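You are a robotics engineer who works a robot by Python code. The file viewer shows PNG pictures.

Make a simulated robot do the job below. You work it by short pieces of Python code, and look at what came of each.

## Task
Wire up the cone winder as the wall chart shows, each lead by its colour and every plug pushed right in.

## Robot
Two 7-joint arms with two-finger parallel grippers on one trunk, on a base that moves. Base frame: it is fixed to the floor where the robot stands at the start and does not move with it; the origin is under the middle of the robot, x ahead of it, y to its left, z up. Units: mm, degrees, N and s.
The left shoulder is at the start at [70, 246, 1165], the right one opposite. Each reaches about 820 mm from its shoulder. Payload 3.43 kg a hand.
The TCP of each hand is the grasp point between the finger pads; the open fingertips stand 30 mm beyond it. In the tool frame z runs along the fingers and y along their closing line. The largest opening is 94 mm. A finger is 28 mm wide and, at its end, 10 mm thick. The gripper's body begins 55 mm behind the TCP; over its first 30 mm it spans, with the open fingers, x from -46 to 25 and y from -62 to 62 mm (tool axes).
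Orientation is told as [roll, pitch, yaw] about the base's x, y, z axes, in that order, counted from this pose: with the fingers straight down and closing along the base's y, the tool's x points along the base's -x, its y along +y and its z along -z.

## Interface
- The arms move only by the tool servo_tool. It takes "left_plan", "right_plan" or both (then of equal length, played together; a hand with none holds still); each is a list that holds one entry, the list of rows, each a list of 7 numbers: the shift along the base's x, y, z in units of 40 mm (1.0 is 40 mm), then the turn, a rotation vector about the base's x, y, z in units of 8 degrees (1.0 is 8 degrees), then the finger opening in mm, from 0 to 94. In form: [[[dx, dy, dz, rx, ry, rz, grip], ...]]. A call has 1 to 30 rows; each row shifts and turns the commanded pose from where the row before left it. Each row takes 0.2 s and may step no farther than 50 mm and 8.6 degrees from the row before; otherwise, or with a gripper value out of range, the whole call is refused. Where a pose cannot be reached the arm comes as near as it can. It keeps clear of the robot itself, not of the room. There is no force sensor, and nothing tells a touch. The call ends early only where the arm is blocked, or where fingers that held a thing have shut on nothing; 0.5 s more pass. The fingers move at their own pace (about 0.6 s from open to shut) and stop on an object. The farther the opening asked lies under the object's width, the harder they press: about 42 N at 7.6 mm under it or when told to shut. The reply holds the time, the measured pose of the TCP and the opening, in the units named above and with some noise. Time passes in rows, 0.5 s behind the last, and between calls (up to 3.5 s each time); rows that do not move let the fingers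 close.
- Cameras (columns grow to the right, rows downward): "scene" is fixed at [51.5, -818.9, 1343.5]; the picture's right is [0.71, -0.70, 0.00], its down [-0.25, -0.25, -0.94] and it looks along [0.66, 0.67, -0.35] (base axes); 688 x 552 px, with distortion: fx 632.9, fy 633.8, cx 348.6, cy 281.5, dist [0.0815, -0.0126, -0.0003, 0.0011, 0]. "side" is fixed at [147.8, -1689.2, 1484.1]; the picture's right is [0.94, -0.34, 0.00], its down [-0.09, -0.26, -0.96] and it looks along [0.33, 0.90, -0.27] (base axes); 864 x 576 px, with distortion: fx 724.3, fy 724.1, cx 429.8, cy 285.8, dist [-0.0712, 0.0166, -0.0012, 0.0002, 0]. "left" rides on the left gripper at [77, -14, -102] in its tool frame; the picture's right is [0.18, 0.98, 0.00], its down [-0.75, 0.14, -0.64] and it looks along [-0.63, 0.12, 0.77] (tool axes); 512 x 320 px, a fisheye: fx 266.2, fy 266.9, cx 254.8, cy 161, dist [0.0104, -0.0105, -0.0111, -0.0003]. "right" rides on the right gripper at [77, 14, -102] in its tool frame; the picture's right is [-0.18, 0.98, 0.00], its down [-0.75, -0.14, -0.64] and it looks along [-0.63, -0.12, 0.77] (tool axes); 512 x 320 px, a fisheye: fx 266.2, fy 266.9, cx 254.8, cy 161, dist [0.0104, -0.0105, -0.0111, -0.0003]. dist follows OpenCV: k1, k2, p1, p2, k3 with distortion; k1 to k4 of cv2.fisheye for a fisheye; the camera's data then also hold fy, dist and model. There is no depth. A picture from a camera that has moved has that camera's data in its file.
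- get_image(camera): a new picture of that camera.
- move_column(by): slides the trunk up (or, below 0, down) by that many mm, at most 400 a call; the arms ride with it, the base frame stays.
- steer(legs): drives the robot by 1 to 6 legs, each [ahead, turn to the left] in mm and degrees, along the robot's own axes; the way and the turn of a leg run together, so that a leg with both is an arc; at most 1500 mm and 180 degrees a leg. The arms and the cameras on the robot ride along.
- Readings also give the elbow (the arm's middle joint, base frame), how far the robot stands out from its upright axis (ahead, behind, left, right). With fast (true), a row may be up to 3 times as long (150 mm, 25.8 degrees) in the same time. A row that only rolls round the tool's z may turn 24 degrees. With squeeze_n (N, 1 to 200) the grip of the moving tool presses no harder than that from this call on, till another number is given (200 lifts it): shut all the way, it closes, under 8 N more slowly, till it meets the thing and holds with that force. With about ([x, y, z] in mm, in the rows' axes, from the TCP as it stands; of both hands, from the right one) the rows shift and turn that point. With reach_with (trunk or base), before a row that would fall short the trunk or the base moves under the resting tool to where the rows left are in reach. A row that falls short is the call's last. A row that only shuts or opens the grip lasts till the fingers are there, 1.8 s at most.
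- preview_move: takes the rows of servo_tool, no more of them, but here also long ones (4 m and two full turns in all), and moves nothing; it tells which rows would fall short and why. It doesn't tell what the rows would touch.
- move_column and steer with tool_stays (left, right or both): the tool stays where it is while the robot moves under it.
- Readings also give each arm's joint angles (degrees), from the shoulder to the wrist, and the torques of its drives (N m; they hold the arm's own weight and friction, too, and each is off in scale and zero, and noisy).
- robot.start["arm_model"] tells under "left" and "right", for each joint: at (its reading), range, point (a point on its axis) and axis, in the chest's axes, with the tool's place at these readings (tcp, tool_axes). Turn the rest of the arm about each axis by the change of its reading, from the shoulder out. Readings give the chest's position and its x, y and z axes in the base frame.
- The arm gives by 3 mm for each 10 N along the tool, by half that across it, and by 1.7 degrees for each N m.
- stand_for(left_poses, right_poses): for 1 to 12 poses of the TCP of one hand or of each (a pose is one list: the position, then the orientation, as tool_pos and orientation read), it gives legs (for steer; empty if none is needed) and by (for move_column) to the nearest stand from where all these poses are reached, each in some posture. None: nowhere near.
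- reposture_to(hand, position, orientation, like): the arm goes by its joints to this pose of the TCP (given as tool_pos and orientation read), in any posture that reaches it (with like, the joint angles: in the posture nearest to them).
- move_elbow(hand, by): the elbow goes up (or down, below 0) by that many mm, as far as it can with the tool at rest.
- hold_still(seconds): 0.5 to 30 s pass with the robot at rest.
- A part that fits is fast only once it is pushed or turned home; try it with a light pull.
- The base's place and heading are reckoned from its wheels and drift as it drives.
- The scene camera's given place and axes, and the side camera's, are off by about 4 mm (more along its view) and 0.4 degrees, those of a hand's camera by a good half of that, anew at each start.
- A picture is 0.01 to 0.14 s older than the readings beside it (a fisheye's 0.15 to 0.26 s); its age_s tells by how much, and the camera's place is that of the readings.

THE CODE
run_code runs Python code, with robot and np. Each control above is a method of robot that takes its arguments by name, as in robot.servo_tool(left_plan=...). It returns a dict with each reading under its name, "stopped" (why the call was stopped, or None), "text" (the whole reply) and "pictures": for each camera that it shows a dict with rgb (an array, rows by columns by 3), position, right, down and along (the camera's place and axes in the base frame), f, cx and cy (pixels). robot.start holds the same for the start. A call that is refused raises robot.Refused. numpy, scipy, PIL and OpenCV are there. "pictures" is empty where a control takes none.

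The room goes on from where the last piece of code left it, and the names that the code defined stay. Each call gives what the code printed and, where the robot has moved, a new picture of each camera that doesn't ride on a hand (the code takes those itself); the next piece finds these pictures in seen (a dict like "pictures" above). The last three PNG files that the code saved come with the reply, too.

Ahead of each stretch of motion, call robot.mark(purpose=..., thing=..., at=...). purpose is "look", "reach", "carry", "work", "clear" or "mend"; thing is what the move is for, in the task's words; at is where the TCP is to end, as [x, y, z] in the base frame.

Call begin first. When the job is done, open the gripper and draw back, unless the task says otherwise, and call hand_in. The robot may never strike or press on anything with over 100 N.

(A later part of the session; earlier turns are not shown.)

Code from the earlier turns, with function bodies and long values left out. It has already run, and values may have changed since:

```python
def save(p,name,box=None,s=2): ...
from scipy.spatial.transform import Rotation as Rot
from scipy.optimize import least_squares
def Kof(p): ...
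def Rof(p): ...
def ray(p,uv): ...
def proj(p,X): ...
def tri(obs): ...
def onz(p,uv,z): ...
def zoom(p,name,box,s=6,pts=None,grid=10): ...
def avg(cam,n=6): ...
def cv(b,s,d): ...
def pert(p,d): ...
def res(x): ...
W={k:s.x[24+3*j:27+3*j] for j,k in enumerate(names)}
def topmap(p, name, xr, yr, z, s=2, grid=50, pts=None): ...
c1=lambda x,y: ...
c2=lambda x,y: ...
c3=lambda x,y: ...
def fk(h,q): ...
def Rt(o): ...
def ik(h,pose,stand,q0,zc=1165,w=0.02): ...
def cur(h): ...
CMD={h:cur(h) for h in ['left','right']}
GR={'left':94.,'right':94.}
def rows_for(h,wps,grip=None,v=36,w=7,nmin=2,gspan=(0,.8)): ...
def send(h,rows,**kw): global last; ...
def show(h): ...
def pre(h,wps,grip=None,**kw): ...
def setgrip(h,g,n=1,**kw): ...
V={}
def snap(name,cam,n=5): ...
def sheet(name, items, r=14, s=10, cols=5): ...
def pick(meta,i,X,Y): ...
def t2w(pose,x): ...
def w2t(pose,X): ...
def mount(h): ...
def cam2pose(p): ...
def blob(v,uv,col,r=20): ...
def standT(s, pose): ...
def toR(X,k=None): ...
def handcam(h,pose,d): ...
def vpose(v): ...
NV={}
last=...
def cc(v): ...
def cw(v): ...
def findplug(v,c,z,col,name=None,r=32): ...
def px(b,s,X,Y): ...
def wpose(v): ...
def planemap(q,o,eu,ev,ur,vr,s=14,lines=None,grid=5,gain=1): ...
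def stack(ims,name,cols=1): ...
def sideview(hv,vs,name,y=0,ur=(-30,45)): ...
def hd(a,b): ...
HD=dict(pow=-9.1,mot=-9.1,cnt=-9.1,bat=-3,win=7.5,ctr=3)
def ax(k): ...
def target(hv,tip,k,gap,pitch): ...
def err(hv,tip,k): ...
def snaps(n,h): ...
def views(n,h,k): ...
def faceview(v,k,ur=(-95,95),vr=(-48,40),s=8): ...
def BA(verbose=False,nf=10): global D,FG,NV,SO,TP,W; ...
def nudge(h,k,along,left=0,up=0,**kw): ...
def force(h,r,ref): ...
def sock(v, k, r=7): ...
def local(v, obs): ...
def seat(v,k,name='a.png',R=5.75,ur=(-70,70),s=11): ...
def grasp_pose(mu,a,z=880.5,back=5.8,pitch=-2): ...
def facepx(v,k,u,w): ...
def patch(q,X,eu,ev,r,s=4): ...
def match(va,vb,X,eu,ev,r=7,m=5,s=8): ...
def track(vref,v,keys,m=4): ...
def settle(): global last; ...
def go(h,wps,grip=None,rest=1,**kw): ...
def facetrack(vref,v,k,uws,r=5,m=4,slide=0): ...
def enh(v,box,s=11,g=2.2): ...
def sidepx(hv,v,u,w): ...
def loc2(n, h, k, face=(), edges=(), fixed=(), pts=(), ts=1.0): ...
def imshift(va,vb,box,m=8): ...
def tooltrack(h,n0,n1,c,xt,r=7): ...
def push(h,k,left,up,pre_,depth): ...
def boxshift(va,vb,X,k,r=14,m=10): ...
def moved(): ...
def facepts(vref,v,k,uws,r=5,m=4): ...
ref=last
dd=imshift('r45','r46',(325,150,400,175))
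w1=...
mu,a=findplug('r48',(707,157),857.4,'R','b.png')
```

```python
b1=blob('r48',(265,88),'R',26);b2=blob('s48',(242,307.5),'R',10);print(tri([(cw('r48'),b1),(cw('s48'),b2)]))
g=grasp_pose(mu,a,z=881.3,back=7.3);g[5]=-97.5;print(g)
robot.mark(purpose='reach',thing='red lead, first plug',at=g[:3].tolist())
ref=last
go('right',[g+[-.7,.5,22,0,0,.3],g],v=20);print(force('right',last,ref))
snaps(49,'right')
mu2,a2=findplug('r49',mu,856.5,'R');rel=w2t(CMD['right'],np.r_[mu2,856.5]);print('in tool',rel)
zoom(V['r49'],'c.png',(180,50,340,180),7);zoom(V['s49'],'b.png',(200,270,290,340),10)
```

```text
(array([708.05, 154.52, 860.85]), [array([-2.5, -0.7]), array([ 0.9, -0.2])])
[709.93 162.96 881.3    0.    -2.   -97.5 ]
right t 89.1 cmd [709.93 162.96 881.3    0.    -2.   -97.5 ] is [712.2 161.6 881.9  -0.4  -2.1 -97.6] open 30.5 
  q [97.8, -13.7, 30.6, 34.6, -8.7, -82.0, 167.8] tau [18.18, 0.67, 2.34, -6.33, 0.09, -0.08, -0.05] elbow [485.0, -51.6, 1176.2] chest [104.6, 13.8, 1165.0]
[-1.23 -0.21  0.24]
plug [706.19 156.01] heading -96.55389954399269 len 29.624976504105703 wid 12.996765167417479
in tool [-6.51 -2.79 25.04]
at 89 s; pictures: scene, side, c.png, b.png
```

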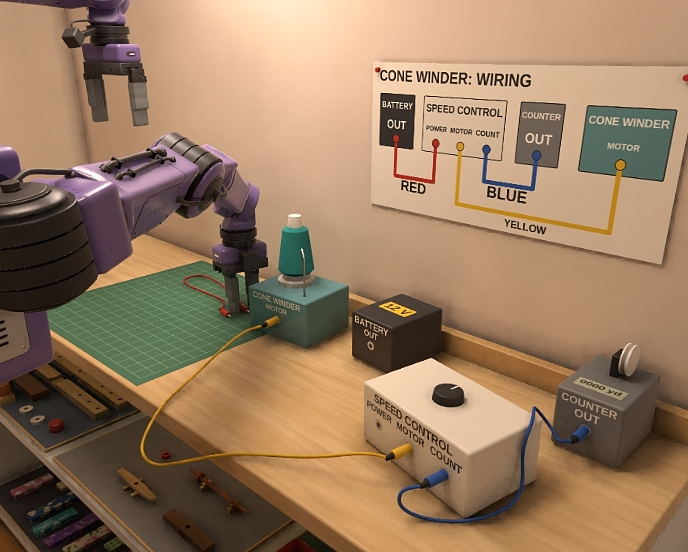

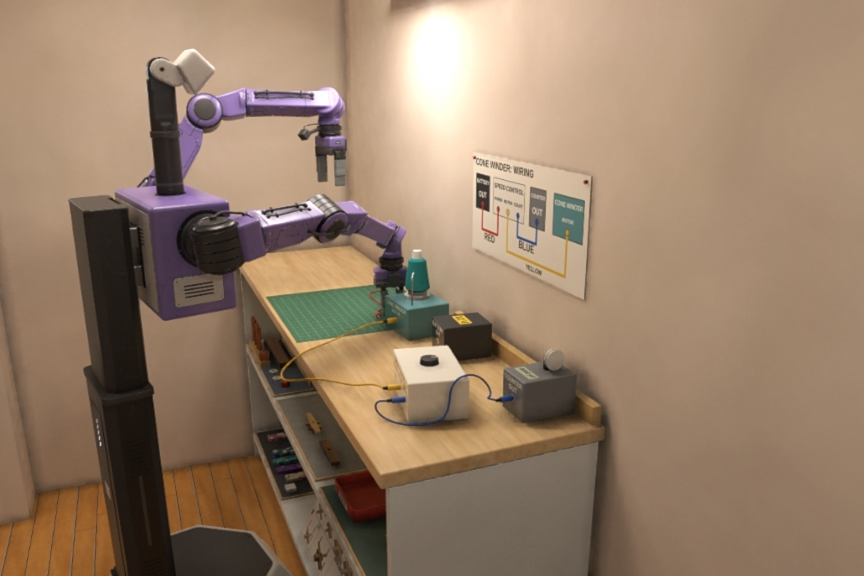

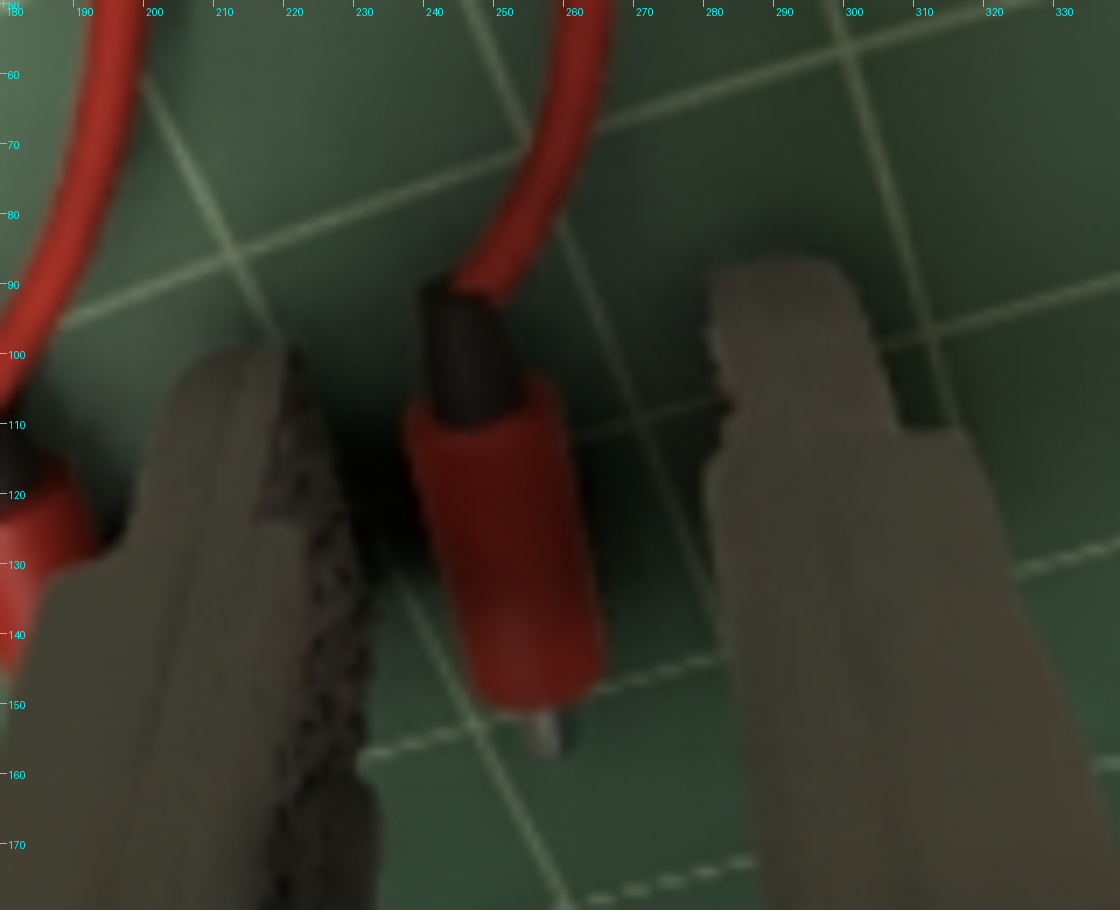

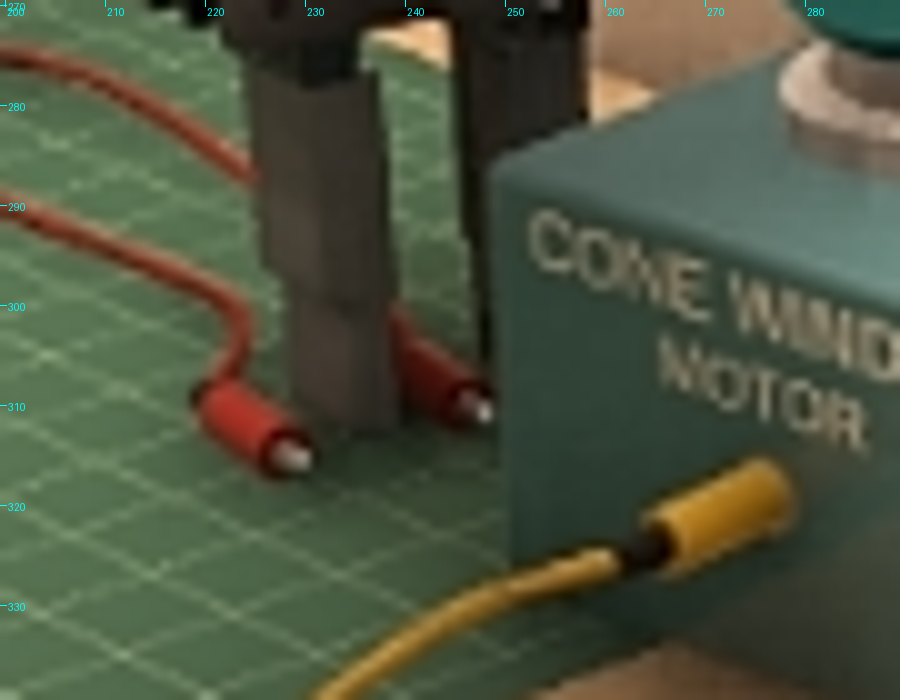

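```python
d=np.array([-2.2,.8,-.2])
send('right',[[*map(float,d/40),0,0,0,20.],[0,0,0,0,0,0,0]]);CMD['right'][:3]+=d;GR['right']=0;show('right')
if 9<last['right_opening']<12:
    w1=[[690,165,935,0,-2,-95],[600,140,1070,0,-2,-90],[490,10,1170,0,-2,-80]]
    pre('right',w1+[[460,-120,1170,0,-2,-70],[490,-300,950,0,-2,-45]])
    robot.mark(purpose='carry',thing='red plug to the speed control POWER socket',at=[530,-339,914])
    go('right',w1,v=28,rest=1)
    snaps(50,'right');zoom(V['s50'],'b.png',(100,150,350,400),4,grid=20);snap('l50','left');zoom(V['l50'],'a.png',(0,0,300,160),4,grid=20)
```

```text
right t 89.7 cmd [707.73 163.76 881.1    0.    -2.   -97.5 ] is [709.5 163.9 880.8  -0.3  -2.2 -97.4] open 10.3 
  q [98.3, -13.7, 30.5, 35.7, -8.8, -81.4, 168.0] tau [18.15, 0.79, 2.27, -6.46, 0.08, -0.04, -0.03] elbow [485.4, -52.7, 1180.3] chest [104.6, 13.8, 1164.9]
26 right hand would fall short: row 14, 15, 16, 17 (row 14: joint 1, 7 at its end (1 is at the shoulder); short by 11.0 mm and 1.0 degrees; another posture of the arm reaches the last pose; with reach_with the robot looks for a place from which the rows are in reach)
right t 93.9 cmd [ 490.   10. 1170.    0.   -2.  -80.] is [ 491.4    9.6 1169.5    0.    -2.3  -80.2] open 10.3 
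  q [169.6, 21.1, 40.8, 114.5, 0.9, -88.8, 169.4] tau [8.25, 1.02, 3.12, -7.02, 0.07, -0.08, -0.01] elbow [331.1, -271.1, 1433.8] chest [104.6, 14.1, 1165.2]
at 94 s; pictures: scene, side, b.png, a.png
```

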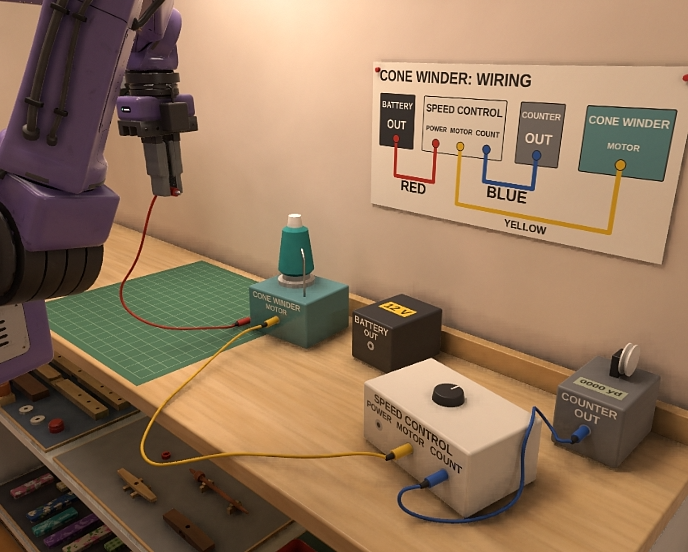

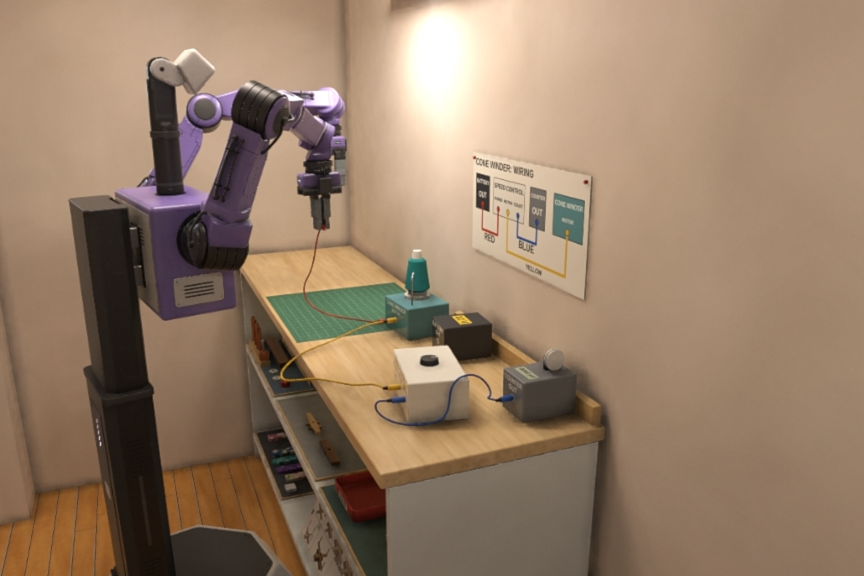

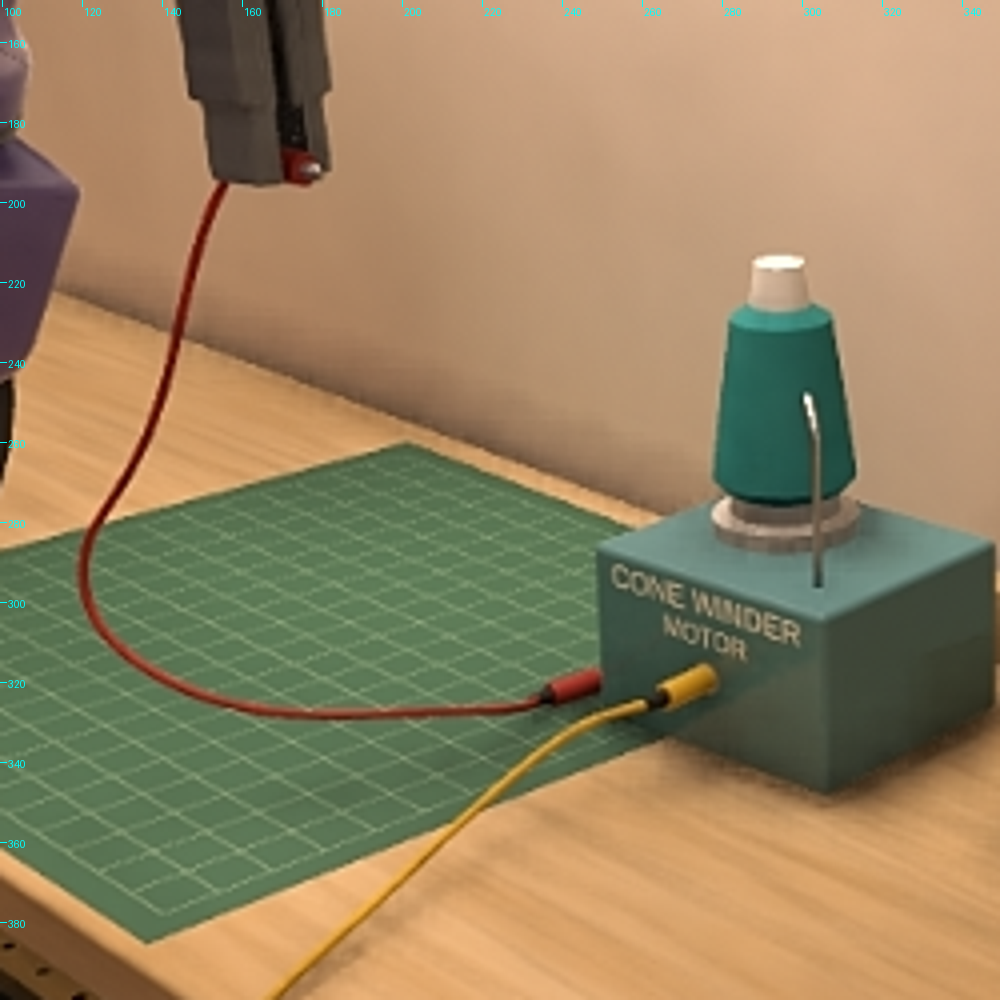

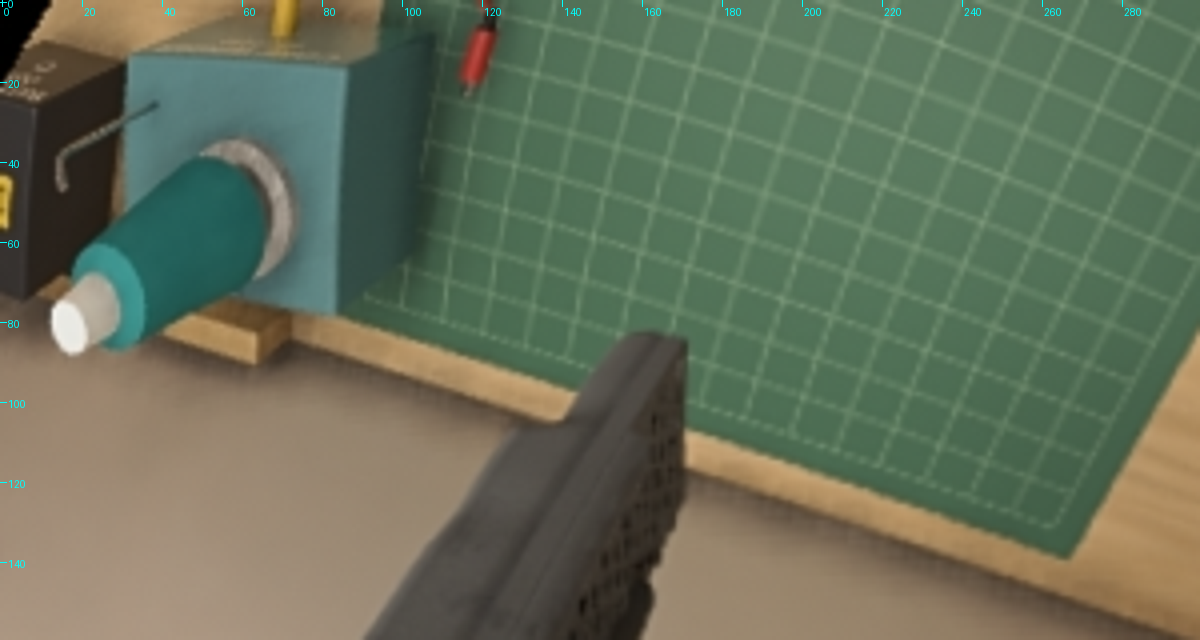

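```python
w1=[[500,-120,1080,0,-2,-66],[500,-255,970,0,-2,-54],[503,-328,922,0,-2,-48]]
pre('right',w1)
go('right',w1,v=28,rest=2)
snaps(51,'right');views(51,'right','pow2');sideview('r51',['s51','d51'],'c.png')
```

```text
14 every row is in reach
right t 98.4 cmd [ 503. -328.  922.    0.   -2.  -48.] is [ 506.  -327.9  922.4   -0.2   -2.   -47.9] open 10.3 
  q [138.7, 130.0, 44.6, 135.5, -64.5, -136.5, 128.1] tau [1.97, -6.61, 6.39, 3.68, -0.03, -0.07, -0.09] elbow [207.9, -457.9, 1025.3] chest [103.9, 12.5, 1166.0]
s (321, 392, 401, 456) 10
d (359, 354, 409, 394) 16
at 98 s; pictures: scene, side, a.png, b.png, c.png
```

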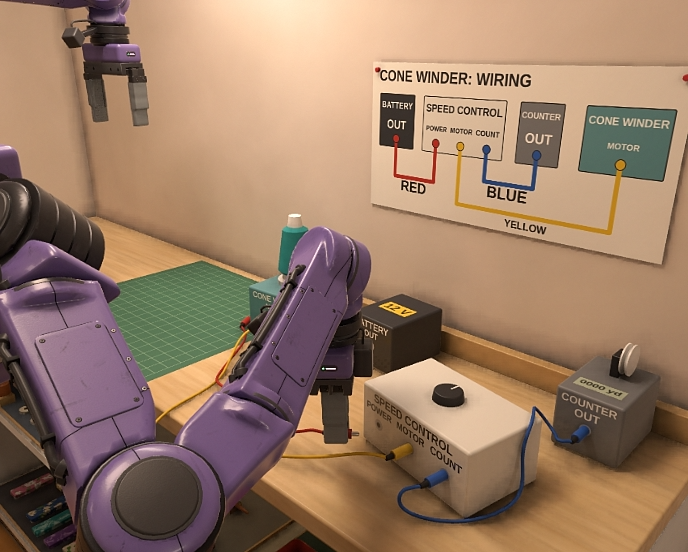

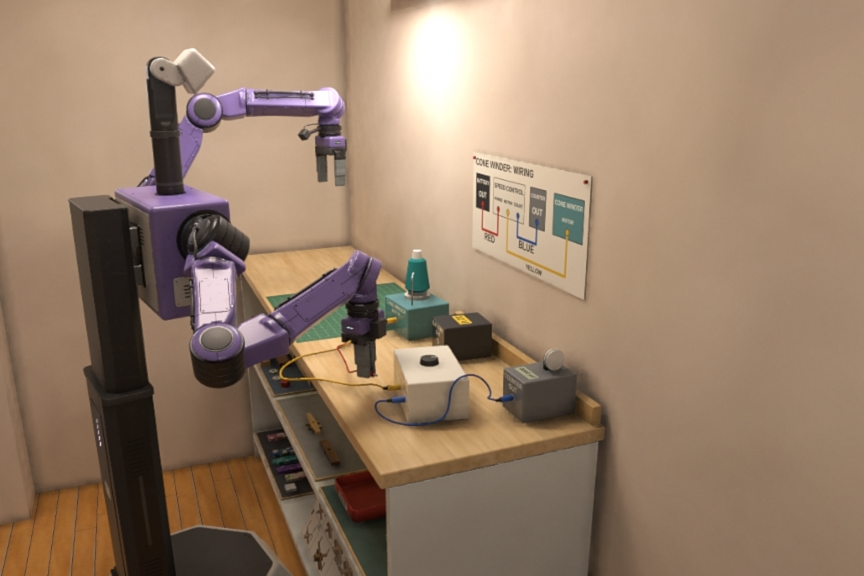

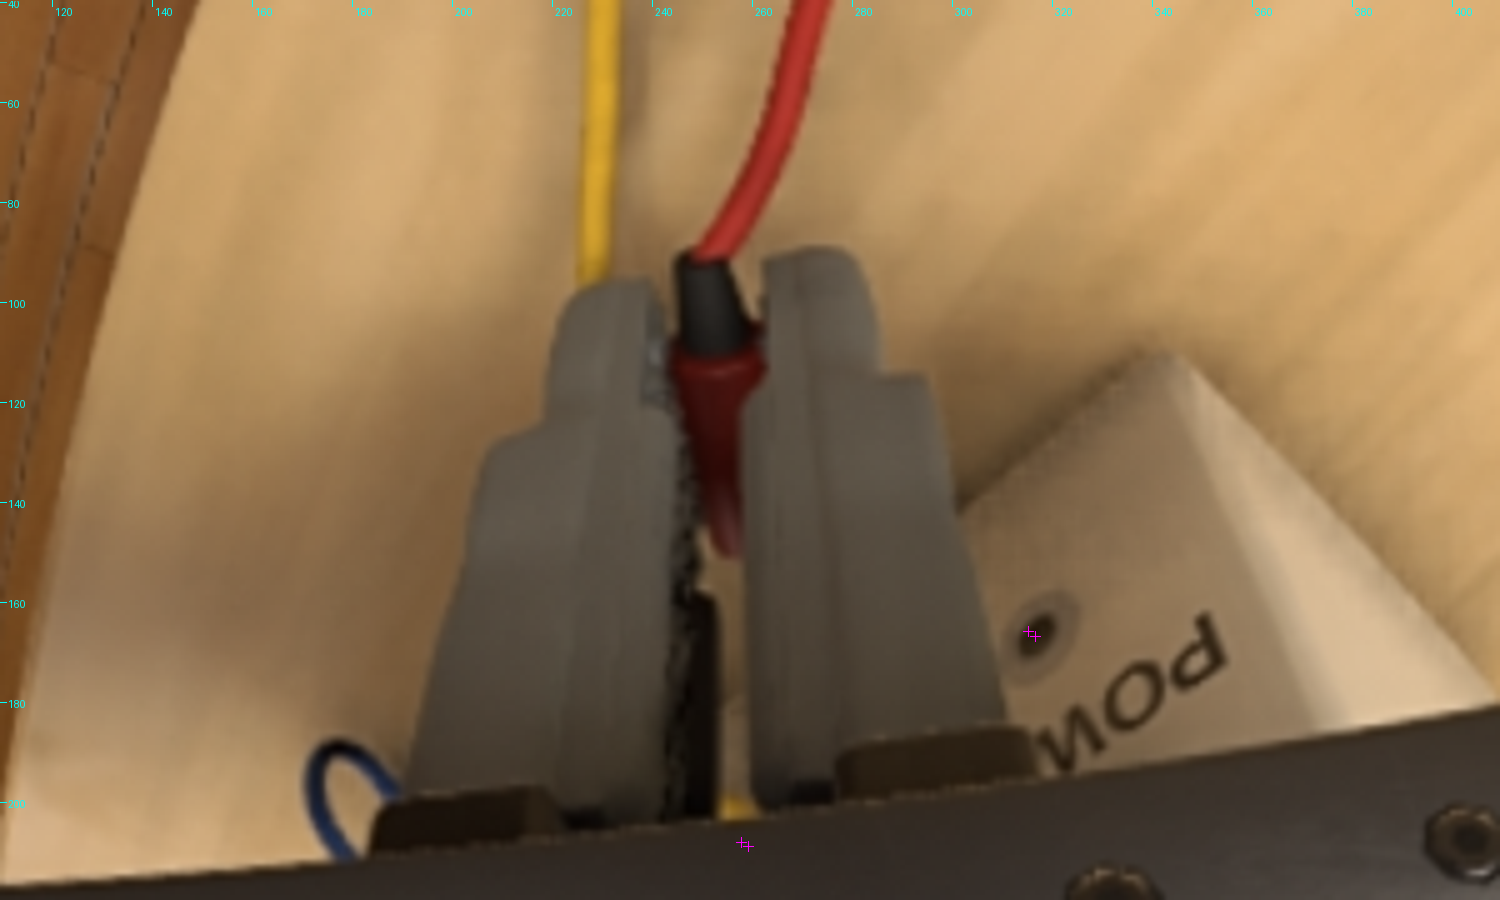

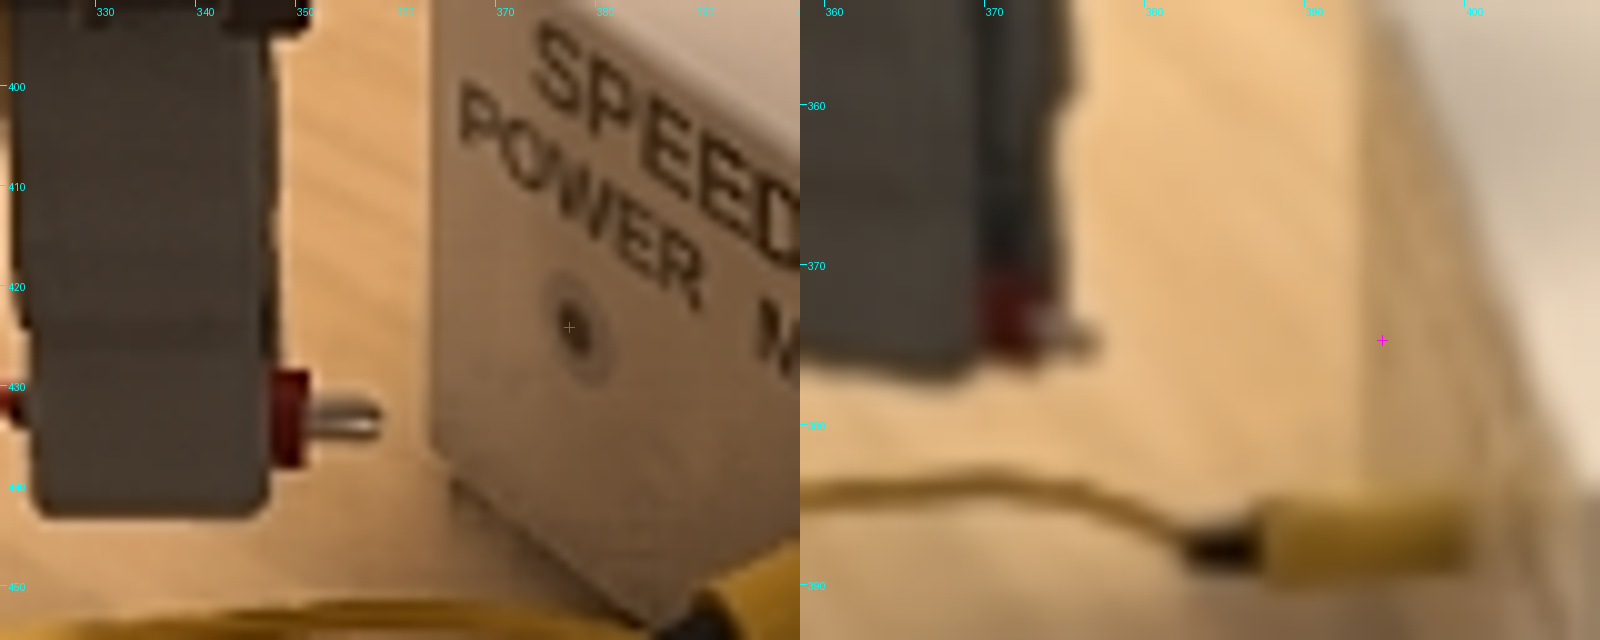

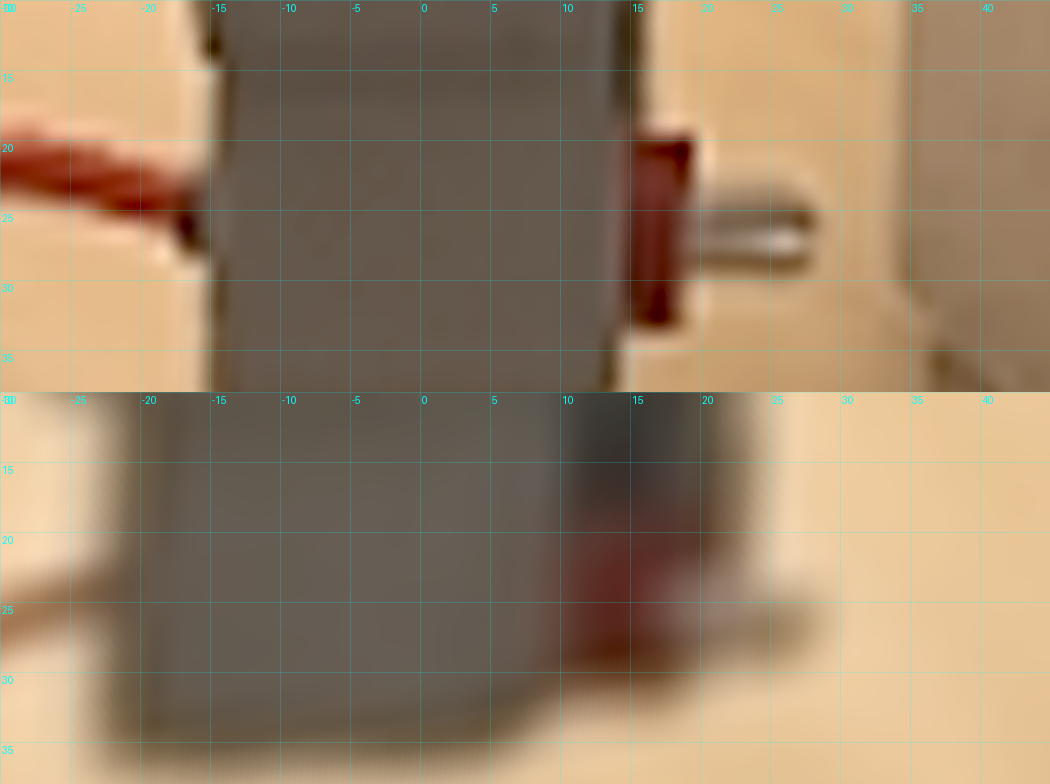

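```python
views(51,'right','pow2')
stack([faceview('r51','pow2',(-45,140),s=7),faceview('r7','pow',(-45,140),s=7)],'c.png')
print([ (k,V[k]['cam'],np.round(vpose(k),0)) for k in V if k[0]=='r' and k[1:].isdigit()])
```

```text
s (321, 392, 401, 456) 10
d (359, 354, 409, 394) 16
[('r1', 'right', array([ 516.,  -88., 1181.,    0.,   -0.,   15.])), ('r2', 'right', array([ 615., -124.,  936.,   -0.,   -4.,  -72.])), ('r0', 'right', array([ 371., -206., 1181.,    0.,   -0.,    0.])), ('r3', 'right', array([ 624., -119.,  880.,   -0.,   -2.,  -72.])), ('r4', 'right', array([ 624., -119.,  880.,   -0.,   -2.,  -72.])), ('r5', 'right', array([ 504., -381.,  920.,    0.,   -2.,  -28.])), ('r6', 'right', array([ 519., -400.,  915.,   -0.,   -2.,   -9.])), ('r7', 'right', array([ 524., -398.,  913.,   -0.,   -2.,   -9.])), ('r8', 'right', array([ 531., -400.,  913.,   -0.,   -2.,   -9.])), ('r9', 'right', array([ 537., -401.,  914.,   -0.,   -1.,   -9.])), ('r10', 'right', array([ 538., -401.,  914.,   -0.,   -1.,   -9.])), ('r11', 'right', array([ 538., -399.,  915.,   -0.,   -1.,   -9.])), ('r12', 'right', array([ 654., -113.,  945.,   -0.,   -2.,  -80.])), ('r13', 'right', array([ 662., -109.,  881.,    0.,   -2.,  -77.])), ('r14', 'right', array([ 662., -109.,  881.,    0.,   -2.,  -77.])), ('r15', 'right', array([622., -24., 919.,  -0.,  -2., -24.])), ('r16', 'right', array([641.,   3., 914.,   0.,  -3.,   8.])), ('r17', 'right', array([647.,   2., 913.,   0.,  -2.,   8.])), ('r18', 'right', array([647.,   2., 913.,   0.,  -2.,   8.])), ('r19', 'right', array([653.,   4., 914.,   0.,  -2.,   8.])), ('r20', 'right', array([657.,   5., 914.,   0.,  -2.,   8.])), ('r21', 'right', array([656.,   5., 914.,   0.,  -3.,   8.])), ('r22', 'right', array([655.,   4., 912.,   0.,  -3.,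   8.])), ('r23', 'right', array([651.,   4., 913.,   0.,  -3.,   8.])), ('r24', 'right', array([657.,   5., 913.,   0.,  -2.,   8.])), ('r25', 'right', array([657.,   4., 913.,   0.,  -3.,   8.])), ('r26', 'right', array([ 788., -345.,  935.,   -0.,   -2.,  -42.])), ('r27', 'right', array([ 788., -342.,  881.,   -0.,   -2.,  -35.])), ('r28', 'right', array([ 788., -342.,  881.,   -0.,   -2.,  -35.])), ('r29', 'right', array([ 677., -564.,  921.,   -0.,   -2.,  -32.])), ('r30', 'right', array([ 680., -532.,  913.,   -0.,   -2.,    3.])), ('r31', 'right', array([ 685., -531.,  915.,    0.,   -2.,    3.])), ('r32', 'right', array([ 692., -531.,  914.,    0.,   -2.,    3.])), ('r33', 'right', array([ 702., -531.,  914.,    0.,   -2.,    3.])), ('r34', 'right', array([ 728., -529.,  914.,    0.,   -1.,    3.])), ('r35', 'right', array([ 728., -529.,  914.,    0.,   -1.,    3.])), ('r36', 'right', array([ 727., -529.,  914.,    0.,   -2.,    3.])), ('r37', 'right', array([ 728., -530.,  913.,    0.,   -2.,    3.])), ('r38', 'right', array([ 815., -303.,  931.,   -0.,   -5.,  -40.])), ('r39', 'right', array([ 827., -308.,  881.,   -0.,   -5.,  -41.])), ('r40', 'right', array([ 828., -311.,  882.,   -0.,   -5.,  -41.])), ('r41', 'right', array([ 614., -593., 1159.,    0.,   -6.,   -0.])), ('r42', 'right', array([ 491., -482.,  925.,   -0.,   -6.,  -24.])), ('r43', 'right', array([ 505., -456.,  915.,    0.,   -6.,   -9.])), ('r44', 'right', array([ 514., -457.,  915.,    0.,   -6.,   -9.])), ('r45', 'right', array([ 523., -459.,  915.,    0.,   -6.,   -9.])), ('r46', 'right', array([ 522., -459.,  915.,    0.,   -6.,   -9.])), ('r47', 'right', array([ 522., -458.,  915.,    0.,   -6.,   -9.])), ('r48', 'right', array([705., 166., 937.,  -0.,  -2., -96.])), ('r49', 'right', array([713.,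 161., 882.,  -0.,  -2., -98.])), ('r50', 'right', array([ 492.,    8., 1170.,    0.,   -2.,  -80.])), ('r51', 'right', array([ 506., -328.,  923.,   -0.,   -2.,  -48.]))]
at 98 s; pictures: a.png, b.png, c.png
```

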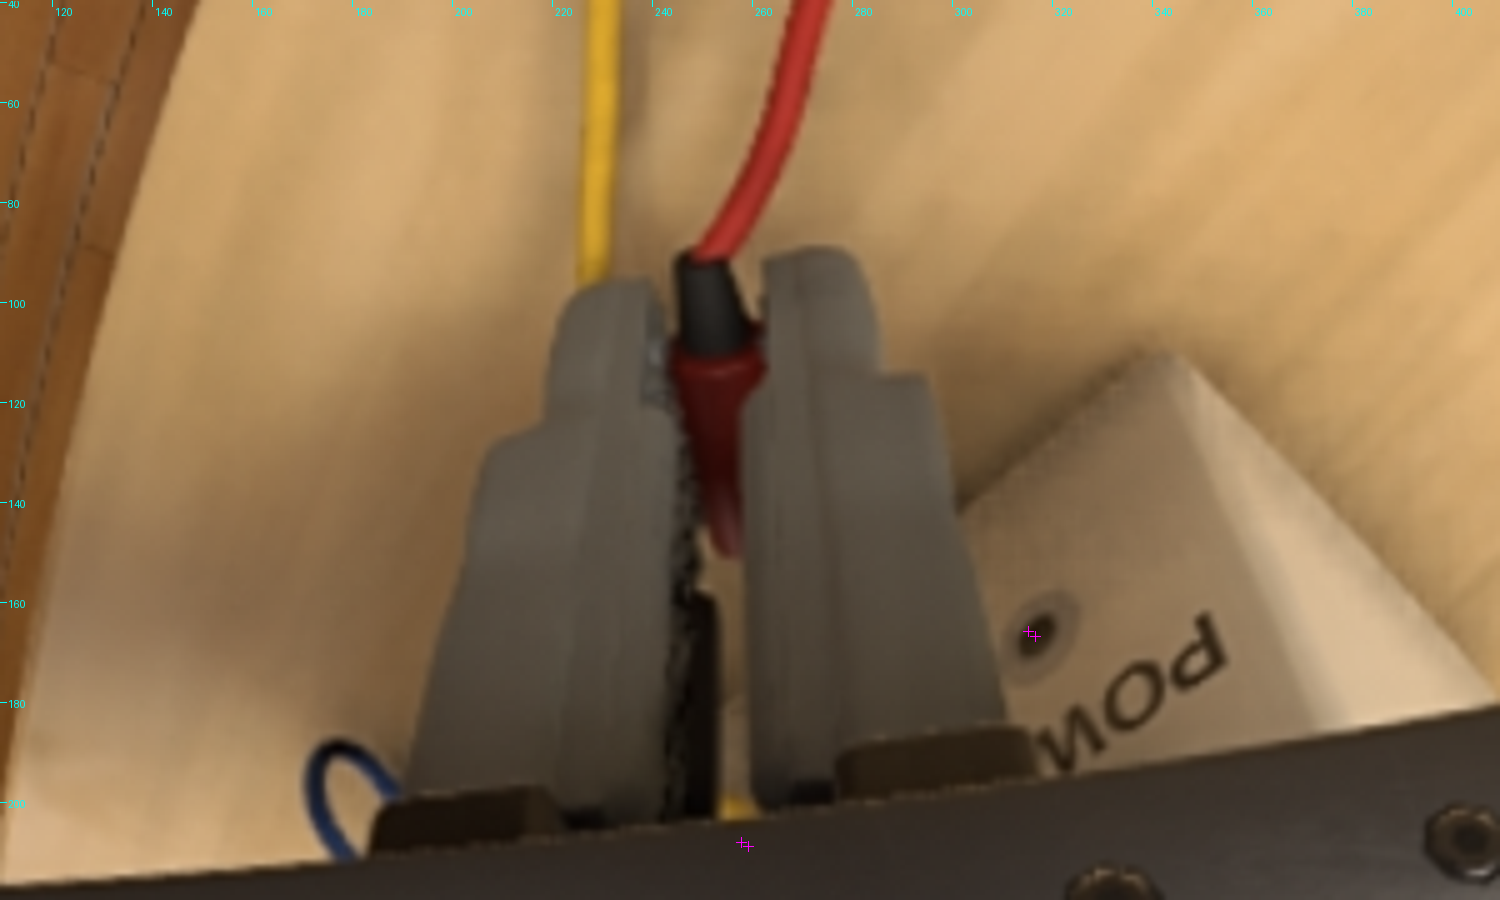

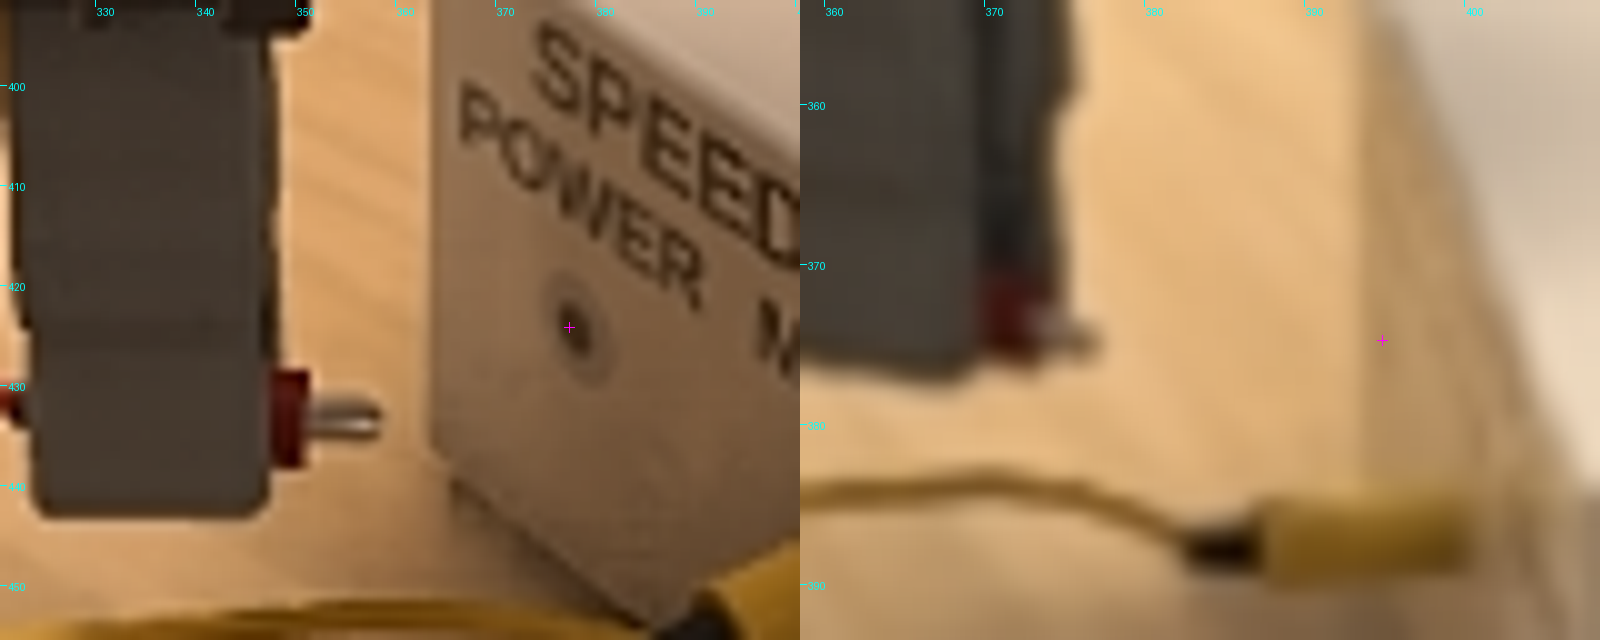

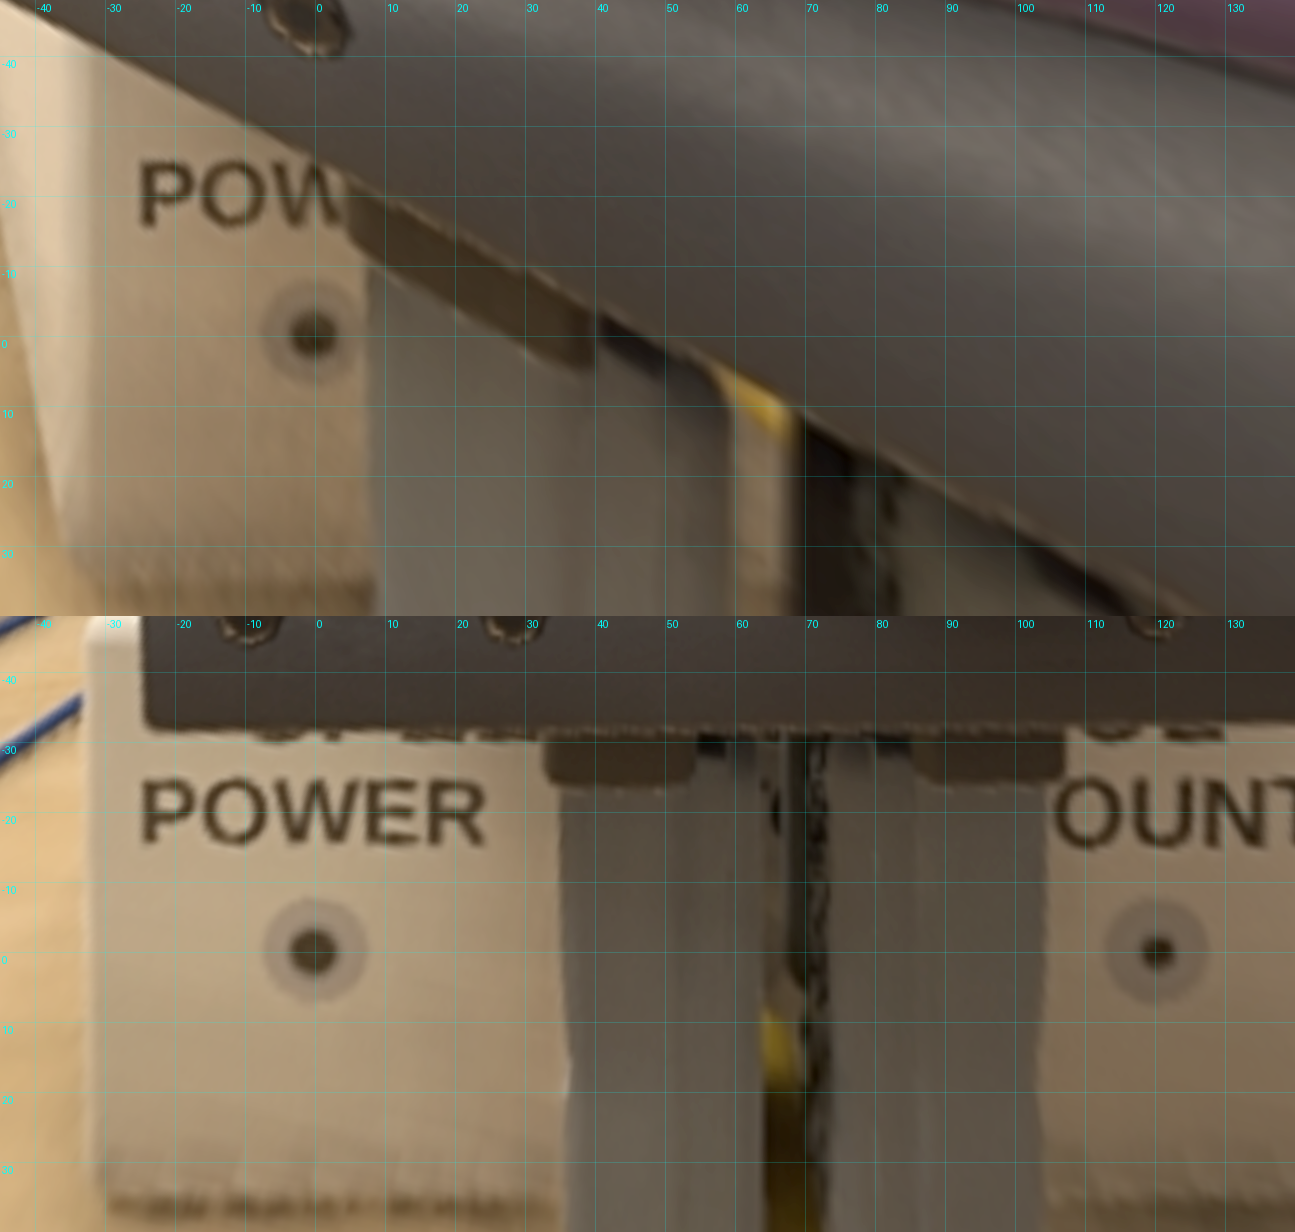

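```python
q=cw('s51')
print('pred pow',proj(q,W['pow']),'pow2',proj(q,W['pow2']))
print(imshift('s0','s51',(365,398,395,432)))
print(imshift('s48','s51',(365,398,395,432)))
for kk in ['mot','cnt']:
    X=W[kk]+[0,0,22];u,v=proj(q,X);print(kk,proj(q,W[kk+'2']+[0,0,22])-[u,v],imshift('s0','s51',(int(u-14),int(v-16),int(u+14),int(v+10))))
print(NV.keys())
sideview('r51',['s51','d51'],'c.png')
```

```text
pred pow [376.68 424.67] pow2 [377.5  424.29]
shift px s0 s51 [ 1.25 -0.38] 0.91
[ 1.25 -0.38]
shift px s48 s51 [0. 0.] 0.94
[0. 0.]
shift px s0 s51 [ 1.38 -0.5 ] 0.91
mot [ 0.85 -0.42] [ 1.38 -0.5 ]
shift px s0 s51 [ 1.75 -0.62] 0.94
cnt [ 0.86 -0.48] [ 1.75 -0.62]
dict_keys(['r1', 'l1', 'r2', 'l0', 'r0', 'r3', 'r4', 'r5', 'r6', 'r7', 'r12', 'r14', 'r15', 'r16', 'r29', 'r30', 'r31', 'r42', 'r43', 'r45', 'r47'])
at 98 s; pictures: c.png
```

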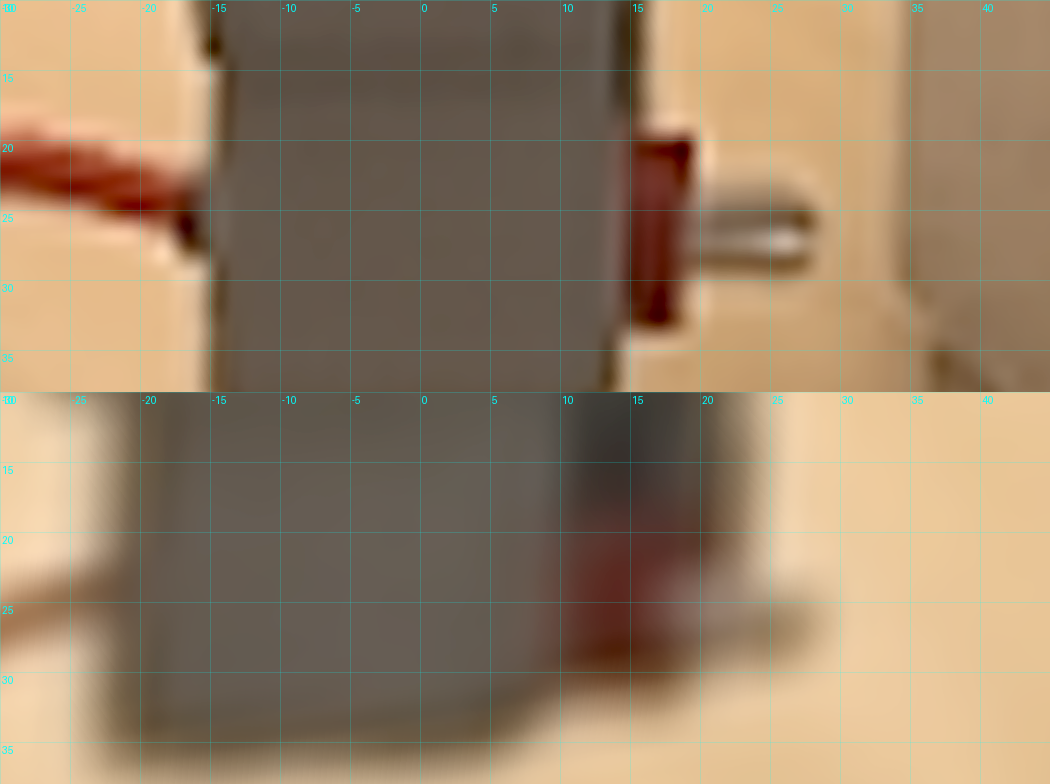

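```python
q=cw('s51');c0=W['mot'].copy()
obs=[(W['pow']+[0,0,12],[1.25,-.38]),(W['mot']+[0,0,22],[1.38,-.5]),(W['cnt']+[0,0,22],[1.75,-.62])]
def mv(x,X): return Rot.from_euler('z',x[2],degrees=True).apply(X-c0)+c0+[x[0],x[1],0]
# side camera: box corners
qd=cw('d51');od=[]
for kk in ['sFL','sBL','sFR']:
    u,v=proj(qd,W[kk]);od.append((W[kk],imshift('d0','d48',(int(u-6),int(v-6),int(u+7),int(v+7)),m=4)))
for kk in ['sFL','sBL','sFR']:
    u,v=proj(q,W[kk]);imshift('s0','s48',(int(u-8),int(v-8),int(u+9),int(v+9)),m=4)
s=least_squares(lambda x:np.concatenate([proj(q,mv(x,X))-proj(q,X)-d for X,d in obs]),np.zeros(3));print(s.x,s.fun)
for kk in ['pow','mot','cnt']:
    W[kk+'3']=mv(s.x,W[kk]);HD[kk+'3']=HD[kk]+s.x[2];print(W[kk+'3'],HD[kk+'3'])
zoom(cw('s51'),'a.png',(312,400,372,450),18,pts=[proj(q,t2w(wpose('r51'),p)) for p in [(13.6,-6.1,30),(-13.6,-6.1,30),(13.6,-16.1,30),(-13.6,-16.1,30),(-28.1,0,26.7)]])
stack([faceview('r51','pow3',(-45,20),s=12),faceview('r7','pow',(-45,20),s=12)],'c.png',2)
```

```text
shift px d0 d48 [0.75 0.25] 0.79
shift px d0 d48 [ 0.75 -0.12] 1.0
shift px d0 d48 [1.38 0.12] 0.97
shift px s0 s48 [ 1.38 -0.5 ] 0.53
shift px s0 s48 [ 0.62 -0.38] 1.0
shift px s0 s48 [ 1.75 -0.62] 1.0
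[ 2.02 -0.54  0.28] [-0.03  0.02  0.08  0.01 -0.05 -0.02]
[ 563.22 -347.53  889.77] -8.818704878765107
[ 554.09 -406.94  889.77] -8.818704878765107
[ 544.97 -466.36  889.78] -8.818704878765107
at 98 s; pictures: a.png, c.png
```

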